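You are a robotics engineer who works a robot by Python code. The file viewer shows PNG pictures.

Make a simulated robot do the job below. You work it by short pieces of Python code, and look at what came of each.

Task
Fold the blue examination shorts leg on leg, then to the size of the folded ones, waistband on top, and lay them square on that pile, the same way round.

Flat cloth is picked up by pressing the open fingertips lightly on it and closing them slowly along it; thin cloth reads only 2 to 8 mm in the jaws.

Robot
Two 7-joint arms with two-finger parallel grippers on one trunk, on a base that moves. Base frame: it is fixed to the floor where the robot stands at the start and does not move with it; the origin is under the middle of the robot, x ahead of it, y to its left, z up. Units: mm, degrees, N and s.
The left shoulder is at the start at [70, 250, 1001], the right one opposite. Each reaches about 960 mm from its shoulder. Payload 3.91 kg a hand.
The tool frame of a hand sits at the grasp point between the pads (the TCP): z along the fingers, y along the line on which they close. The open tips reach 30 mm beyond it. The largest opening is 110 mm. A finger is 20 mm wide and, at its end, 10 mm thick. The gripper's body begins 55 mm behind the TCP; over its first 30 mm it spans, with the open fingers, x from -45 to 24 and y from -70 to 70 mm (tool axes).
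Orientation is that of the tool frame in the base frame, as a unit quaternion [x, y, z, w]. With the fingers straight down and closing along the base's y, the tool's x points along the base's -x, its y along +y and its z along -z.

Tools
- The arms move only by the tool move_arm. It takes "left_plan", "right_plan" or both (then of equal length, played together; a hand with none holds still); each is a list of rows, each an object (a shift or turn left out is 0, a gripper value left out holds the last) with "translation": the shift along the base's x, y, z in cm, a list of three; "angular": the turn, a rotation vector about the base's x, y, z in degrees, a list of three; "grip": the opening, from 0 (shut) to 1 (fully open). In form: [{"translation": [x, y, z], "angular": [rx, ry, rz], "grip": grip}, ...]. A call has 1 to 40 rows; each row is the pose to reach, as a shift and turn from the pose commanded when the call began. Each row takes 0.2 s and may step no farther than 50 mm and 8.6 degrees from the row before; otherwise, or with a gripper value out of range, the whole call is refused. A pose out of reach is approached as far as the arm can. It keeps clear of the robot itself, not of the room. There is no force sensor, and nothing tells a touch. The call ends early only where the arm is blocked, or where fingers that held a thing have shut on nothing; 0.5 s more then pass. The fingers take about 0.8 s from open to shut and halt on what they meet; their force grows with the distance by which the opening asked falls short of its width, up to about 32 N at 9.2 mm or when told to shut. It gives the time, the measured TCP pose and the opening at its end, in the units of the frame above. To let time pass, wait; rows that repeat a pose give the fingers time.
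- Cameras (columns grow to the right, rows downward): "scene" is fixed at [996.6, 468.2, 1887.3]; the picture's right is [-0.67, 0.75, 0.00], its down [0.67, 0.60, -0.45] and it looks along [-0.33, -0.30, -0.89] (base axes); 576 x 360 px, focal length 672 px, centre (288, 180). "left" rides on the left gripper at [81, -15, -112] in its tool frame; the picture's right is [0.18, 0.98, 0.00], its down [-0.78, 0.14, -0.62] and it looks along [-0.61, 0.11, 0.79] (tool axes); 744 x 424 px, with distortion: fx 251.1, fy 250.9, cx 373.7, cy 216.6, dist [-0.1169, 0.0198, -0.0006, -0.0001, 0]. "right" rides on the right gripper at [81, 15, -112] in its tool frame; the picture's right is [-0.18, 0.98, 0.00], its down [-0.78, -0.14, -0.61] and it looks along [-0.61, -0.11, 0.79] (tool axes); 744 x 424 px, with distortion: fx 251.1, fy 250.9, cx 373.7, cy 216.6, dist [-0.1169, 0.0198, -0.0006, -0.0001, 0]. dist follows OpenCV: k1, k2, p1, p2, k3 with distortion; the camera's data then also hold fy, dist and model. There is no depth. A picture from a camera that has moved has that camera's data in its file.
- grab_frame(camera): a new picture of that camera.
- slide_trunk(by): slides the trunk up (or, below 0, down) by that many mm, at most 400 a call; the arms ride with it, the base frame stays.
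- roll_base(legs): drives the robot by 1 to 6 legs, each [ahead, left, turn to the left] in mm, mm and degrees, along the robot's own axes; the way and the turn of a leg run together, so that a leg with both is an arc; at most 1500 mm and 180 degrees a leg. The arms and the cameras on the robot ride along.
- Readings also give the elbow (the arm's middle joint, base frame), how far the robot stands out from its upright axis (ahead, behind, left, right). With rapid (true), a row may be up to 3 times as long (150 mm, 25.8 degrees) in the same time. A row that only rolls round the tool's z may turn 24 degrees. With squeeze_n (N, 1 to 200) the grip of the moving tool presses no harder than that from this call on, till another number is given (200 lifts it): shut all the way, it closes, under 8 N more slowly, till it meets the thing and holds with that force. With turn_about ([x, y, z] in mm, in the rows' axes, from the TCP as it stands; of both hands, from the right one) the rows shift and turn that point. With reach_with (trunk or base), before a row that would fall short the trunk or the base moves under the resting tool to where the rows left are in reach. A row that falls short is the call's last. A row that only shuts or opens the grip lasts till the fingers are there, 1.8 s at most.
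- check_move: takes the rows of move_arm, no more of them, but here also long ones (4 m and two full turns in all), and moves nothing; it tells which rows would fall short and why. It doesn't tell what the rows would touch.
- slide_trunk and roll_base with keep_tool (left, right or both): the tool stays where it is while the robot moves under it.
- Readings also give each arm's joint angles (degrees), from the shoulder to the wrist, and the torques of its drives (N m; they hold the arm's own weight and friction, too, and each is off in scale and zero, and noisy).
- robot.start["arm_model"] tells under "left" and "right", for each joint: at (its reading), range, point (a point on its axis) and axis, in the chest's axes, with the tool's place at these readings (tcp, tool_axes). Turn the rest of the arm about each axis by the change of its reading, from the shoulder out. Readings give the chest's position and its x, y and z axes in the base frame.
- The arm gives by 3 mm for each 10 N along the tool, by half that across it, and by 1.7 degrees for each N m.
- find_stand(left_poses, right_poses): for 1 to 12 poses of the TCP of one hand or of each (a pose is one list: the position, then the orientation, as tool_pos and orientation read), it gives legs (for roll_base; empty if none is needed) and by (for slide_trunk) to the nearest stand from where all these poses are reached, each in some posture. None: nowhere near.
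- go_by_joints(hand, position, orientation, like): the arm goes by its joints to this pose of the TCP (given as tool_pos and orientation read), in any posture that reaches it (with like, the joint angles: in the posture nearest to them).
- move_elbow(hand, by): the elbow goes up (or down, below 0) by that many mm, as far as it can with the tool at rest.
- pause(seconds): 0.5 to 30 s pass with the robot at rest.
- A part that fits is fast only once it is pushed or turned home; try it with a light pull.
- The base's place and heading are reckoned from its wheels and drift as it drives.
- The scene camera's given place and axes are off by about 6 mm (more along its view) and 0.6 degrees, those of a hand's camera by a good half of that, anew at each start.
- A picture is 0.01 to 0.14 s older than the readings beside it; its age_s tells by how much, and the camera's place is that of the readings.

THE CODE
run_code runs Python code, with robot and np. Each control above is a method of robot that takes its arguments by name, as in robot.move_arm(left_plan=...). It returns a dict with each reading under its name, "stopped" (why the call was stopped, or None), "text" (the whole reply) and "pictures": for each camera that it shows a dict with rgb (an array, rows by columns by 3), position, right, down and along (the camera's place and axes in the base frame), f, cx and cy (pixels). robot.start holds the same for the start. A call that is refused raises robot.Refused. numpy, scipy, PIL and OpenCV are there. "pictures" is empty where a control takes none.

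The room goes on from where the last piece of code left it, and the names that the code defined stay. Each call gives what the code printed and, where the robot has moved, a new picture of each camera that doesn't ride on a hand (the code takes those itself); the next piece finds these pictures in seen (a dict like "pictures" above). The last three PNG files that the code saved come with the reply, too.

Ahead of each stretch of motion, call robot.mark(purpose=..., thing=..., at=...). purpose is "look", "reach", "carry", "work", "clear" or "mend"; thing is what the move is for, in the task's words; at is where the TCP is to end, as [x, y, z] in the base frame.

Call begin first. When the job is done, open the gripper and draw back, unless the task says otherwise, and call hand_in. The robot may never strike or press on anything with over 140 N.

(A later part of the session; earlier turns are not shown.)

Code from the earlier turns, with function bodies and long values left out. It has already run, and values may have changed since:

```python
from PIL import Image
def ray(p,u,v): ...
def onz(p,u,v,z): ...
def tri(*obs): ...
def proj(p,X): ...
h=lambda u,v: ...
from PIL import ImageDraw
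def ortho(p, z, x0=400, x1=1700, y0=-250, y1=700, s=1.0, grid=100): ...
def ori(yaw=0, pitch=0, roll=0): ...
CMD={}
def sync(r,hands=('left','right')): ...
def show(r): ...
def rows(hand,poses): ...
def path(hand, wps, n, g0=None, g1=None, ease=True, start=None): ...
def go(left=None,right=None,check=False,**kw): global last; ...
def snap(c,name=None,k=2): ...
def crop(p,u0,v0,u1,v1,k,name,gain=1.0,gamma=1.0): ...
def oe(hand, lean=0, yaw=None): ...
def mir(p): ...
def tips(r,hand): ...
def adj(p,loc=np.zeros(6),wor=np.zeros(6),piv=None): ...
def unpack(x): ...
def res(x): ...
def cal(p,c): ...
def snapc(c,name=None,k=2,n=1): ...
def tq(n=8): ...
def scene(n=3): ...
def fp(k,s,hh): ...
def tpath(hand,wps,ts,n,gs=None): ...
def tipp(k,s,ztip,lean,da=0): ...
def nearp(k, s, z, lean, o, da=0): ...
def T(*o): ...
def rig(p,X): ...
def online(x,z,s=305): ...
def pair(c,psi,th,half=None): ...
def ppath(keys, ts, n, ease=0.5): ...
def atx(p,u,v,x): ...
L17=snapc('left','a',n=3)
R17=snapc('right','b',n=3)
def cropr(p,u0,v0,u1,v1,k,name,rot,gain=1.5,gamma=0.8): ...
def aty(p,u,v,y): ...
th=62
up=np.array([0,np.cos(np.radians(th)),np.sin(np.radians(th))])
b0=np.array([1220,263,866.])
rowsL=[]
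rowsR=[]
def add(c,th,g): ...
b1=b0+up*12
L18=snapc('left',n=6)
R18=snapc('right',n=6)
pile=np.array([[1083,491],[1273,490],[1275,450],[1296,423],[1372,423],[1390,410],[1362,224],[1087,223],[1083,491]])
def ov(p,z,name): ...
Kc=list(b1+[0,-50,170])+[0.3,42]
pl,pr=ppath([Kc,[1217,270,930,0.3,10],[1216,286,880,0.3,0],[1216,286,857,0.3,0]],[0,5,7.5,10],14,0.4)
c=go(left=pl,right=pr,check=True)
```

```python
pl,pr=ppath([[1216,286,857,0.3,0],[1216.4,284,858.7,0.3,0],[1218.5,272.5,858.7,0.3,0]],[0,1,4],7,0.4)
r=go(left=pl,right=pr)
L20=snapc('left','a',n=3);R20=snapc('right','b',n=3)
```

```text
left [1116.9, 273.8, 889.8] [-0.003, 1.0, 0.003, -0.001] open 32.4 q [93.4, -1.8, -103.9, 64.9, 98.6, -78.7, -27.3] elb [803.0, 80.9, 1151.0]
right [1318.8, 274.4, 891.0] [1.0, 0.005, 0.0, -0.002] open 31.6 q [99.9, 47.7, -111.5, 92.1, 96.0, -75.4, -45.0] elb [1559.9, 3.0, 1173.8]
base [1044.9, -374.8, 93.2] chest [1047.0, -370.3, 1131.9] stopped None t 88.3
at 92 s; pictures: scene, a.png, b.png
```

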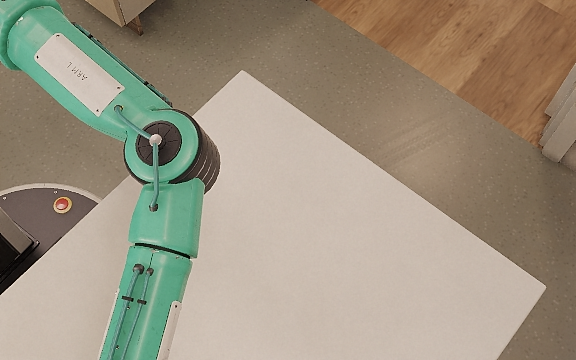

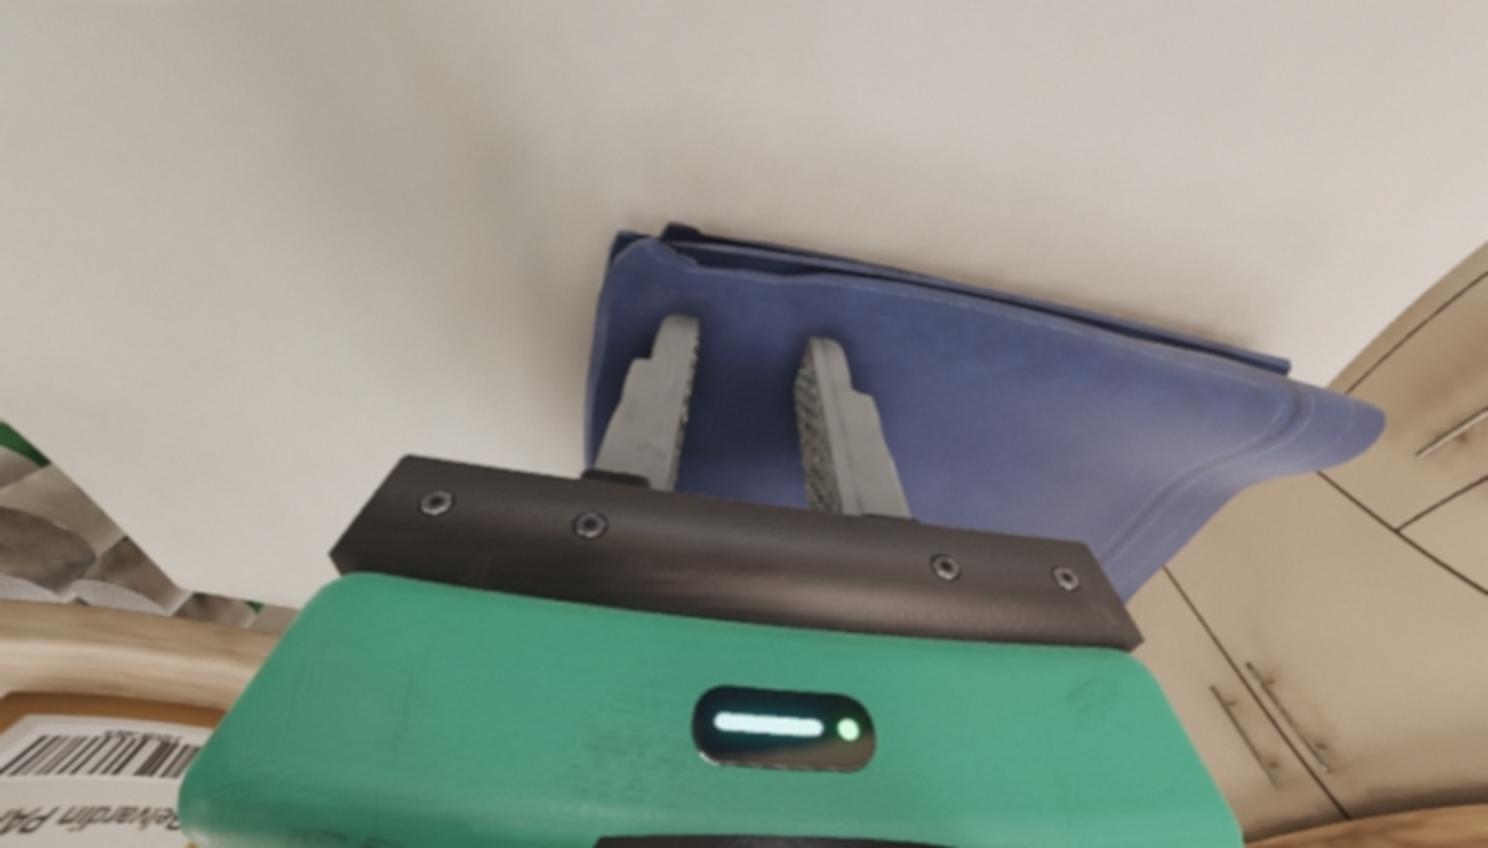

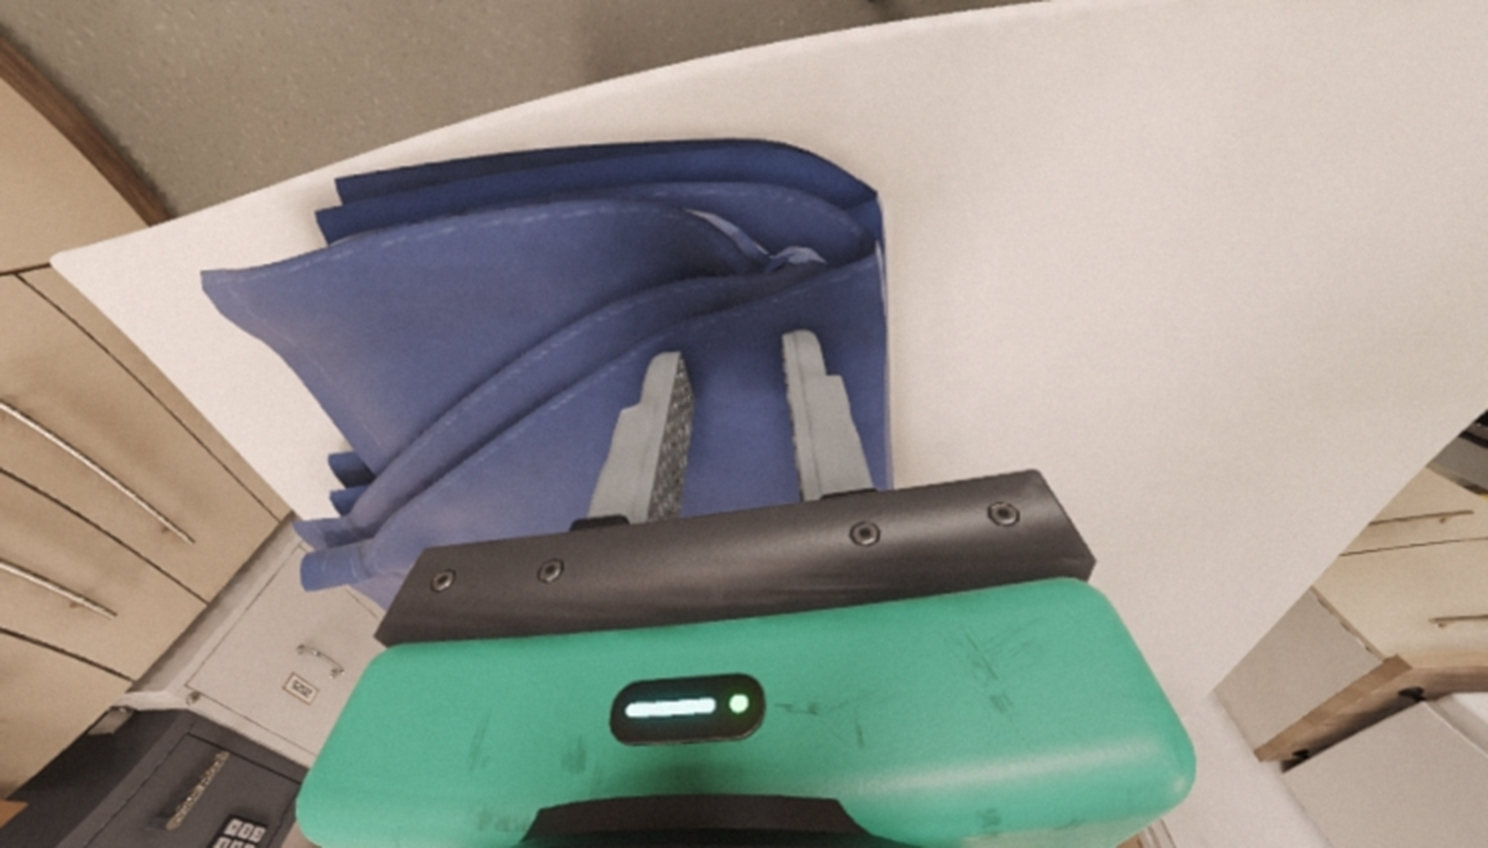

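```python
robot.mark(purpose='clear',thing='folded shorts on the pile',at=[1320,250,1090])
pl,pr=ppath([[1218.5,272.5,858.7,0.3,0],[1218.5,272.5,895,0.3,0],[1218.5,258,1060,0.3,8]],[0,3,9],11,0.4)
gs=[0.29,0.29,0.29,0.29,0.4,0.55,0.7,0.85,1,1,1]
pl=[(p,q,g) for (p,q),g in zip(pl,gs)];pr=[(p,q,g) for (p,q),g in zip(pr,gs)]
c=go(left=pl,right=pr,check=True)
if 'every row' in c['text']:
    r=go(left=pl,right=pr)
L21=snapc('left','c',n=5);R21=snapc('right','d',n=5)
ov(L21,860,'a');ov(R21,860,'b')
Image.fromarray(np.vstack([L21['rgb'],R21['rgb']])).resize((1302,1484),Image.LANCZOS).save('e.png')
```

```text
every row is in reach
left [1117.3, 252.7, 1089.9] [-0.002, 0.998, 0.071, 0.0] open 110.0 q [110.8, 1.2, -97.0, 71.9, 104.1, -87.1, -23.1] elb [784.0, 57.0, 1269.9]
right [1319.8, 254.2, 1090.3] [0.998, 0.002, -0.003, -0.069] open 110.0 q [118.0, 51.3, -106.0, 97.7, 102.0, -88.3, -42.8] elb [1579.0, -38.8, 1250.0]
base [1044.9, -374.9, 93.2] chest [1047.1, -370.8, 1130.2] stopped None t 95.5
at 95 s; pictures: scene, a.png, b.png, e.png
```

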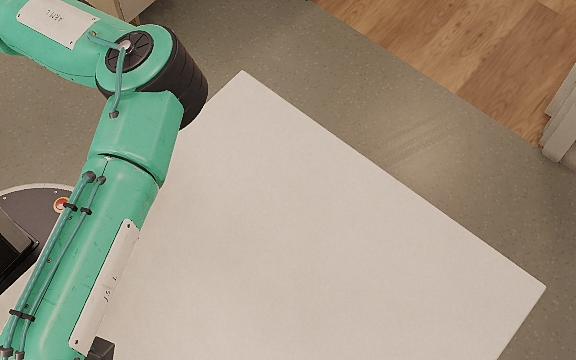

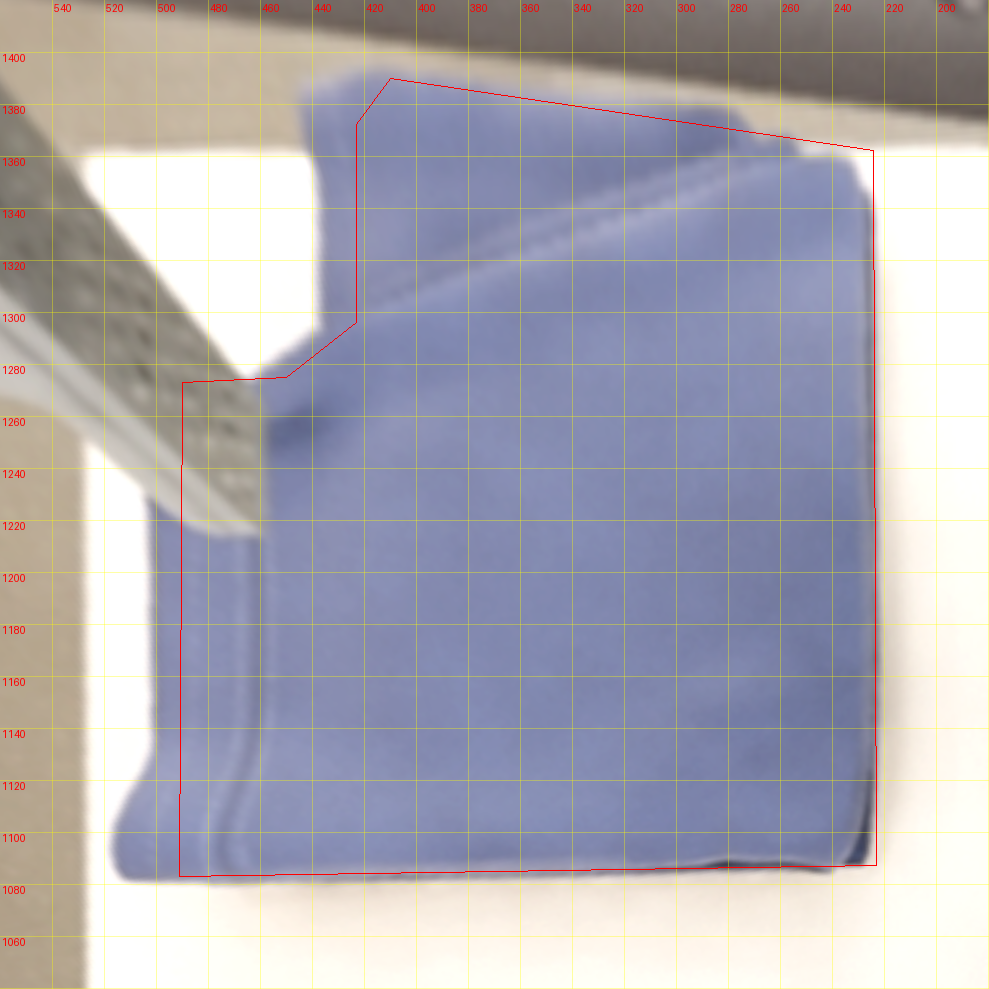

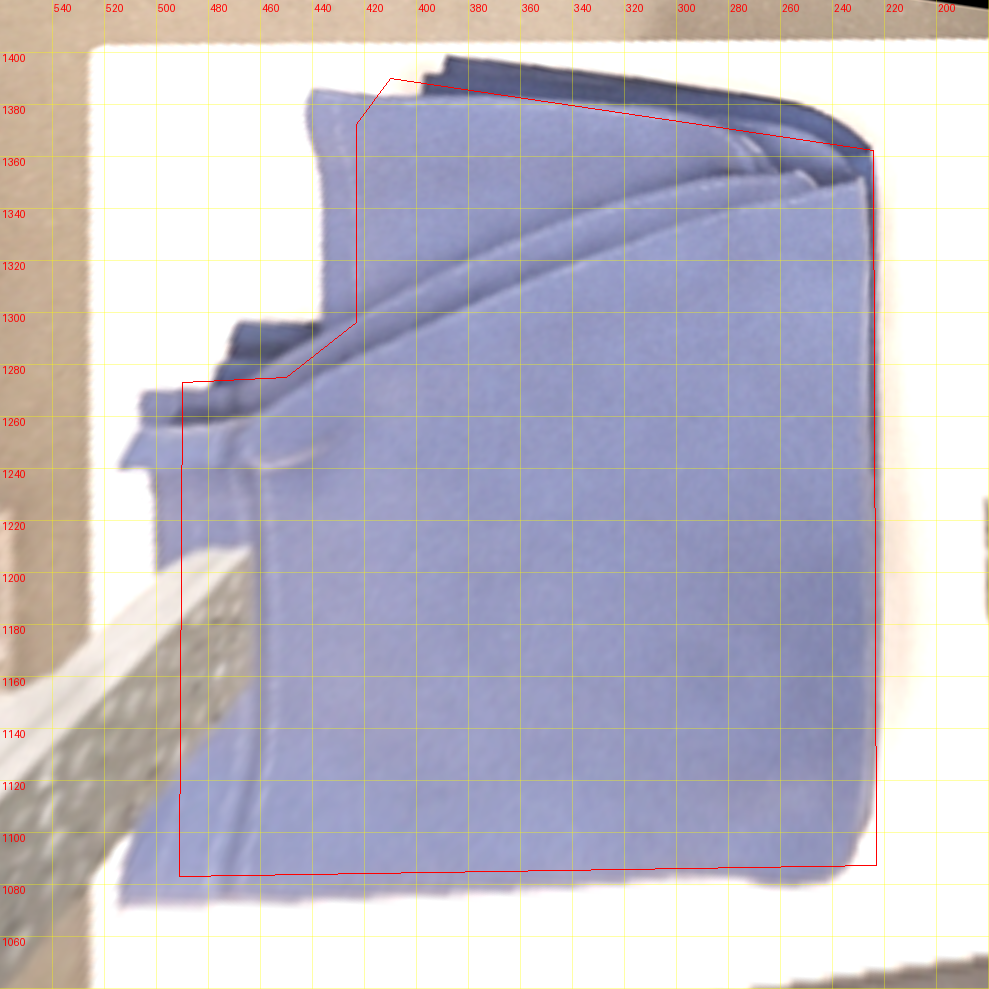

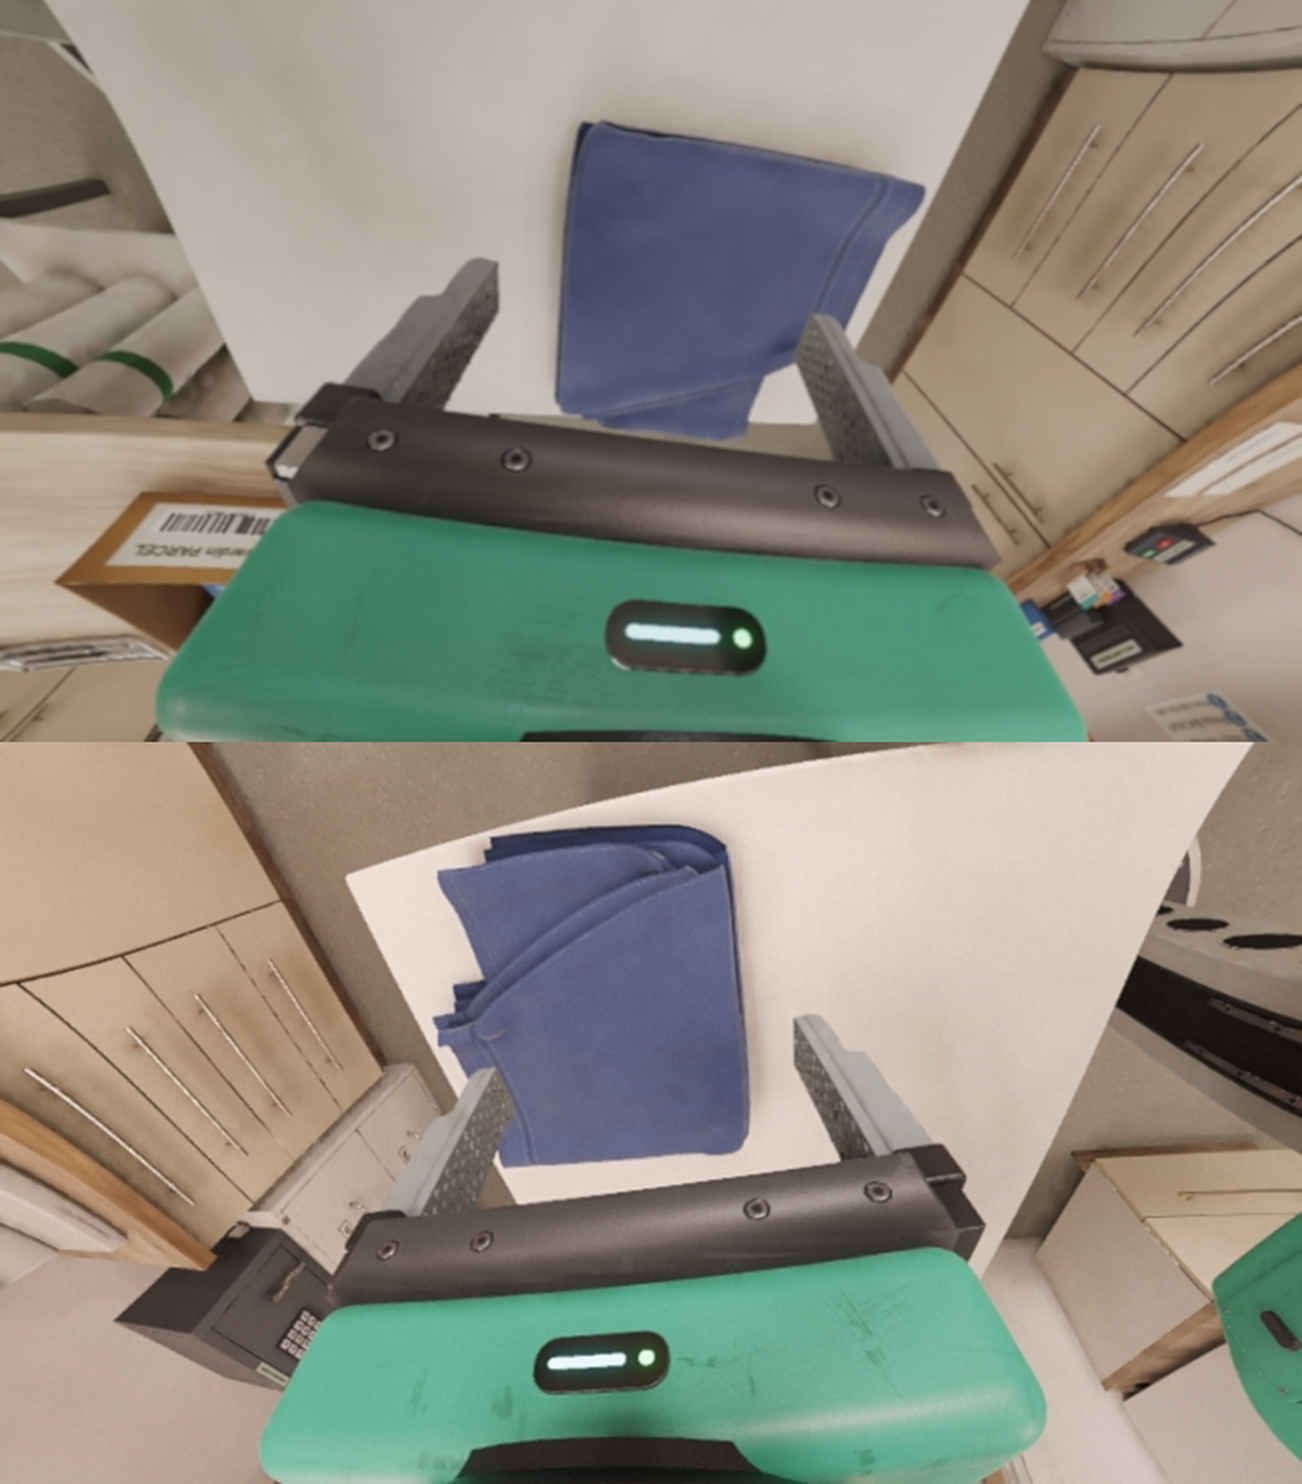

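Request:
hand_in()

```text
Handed in.
```

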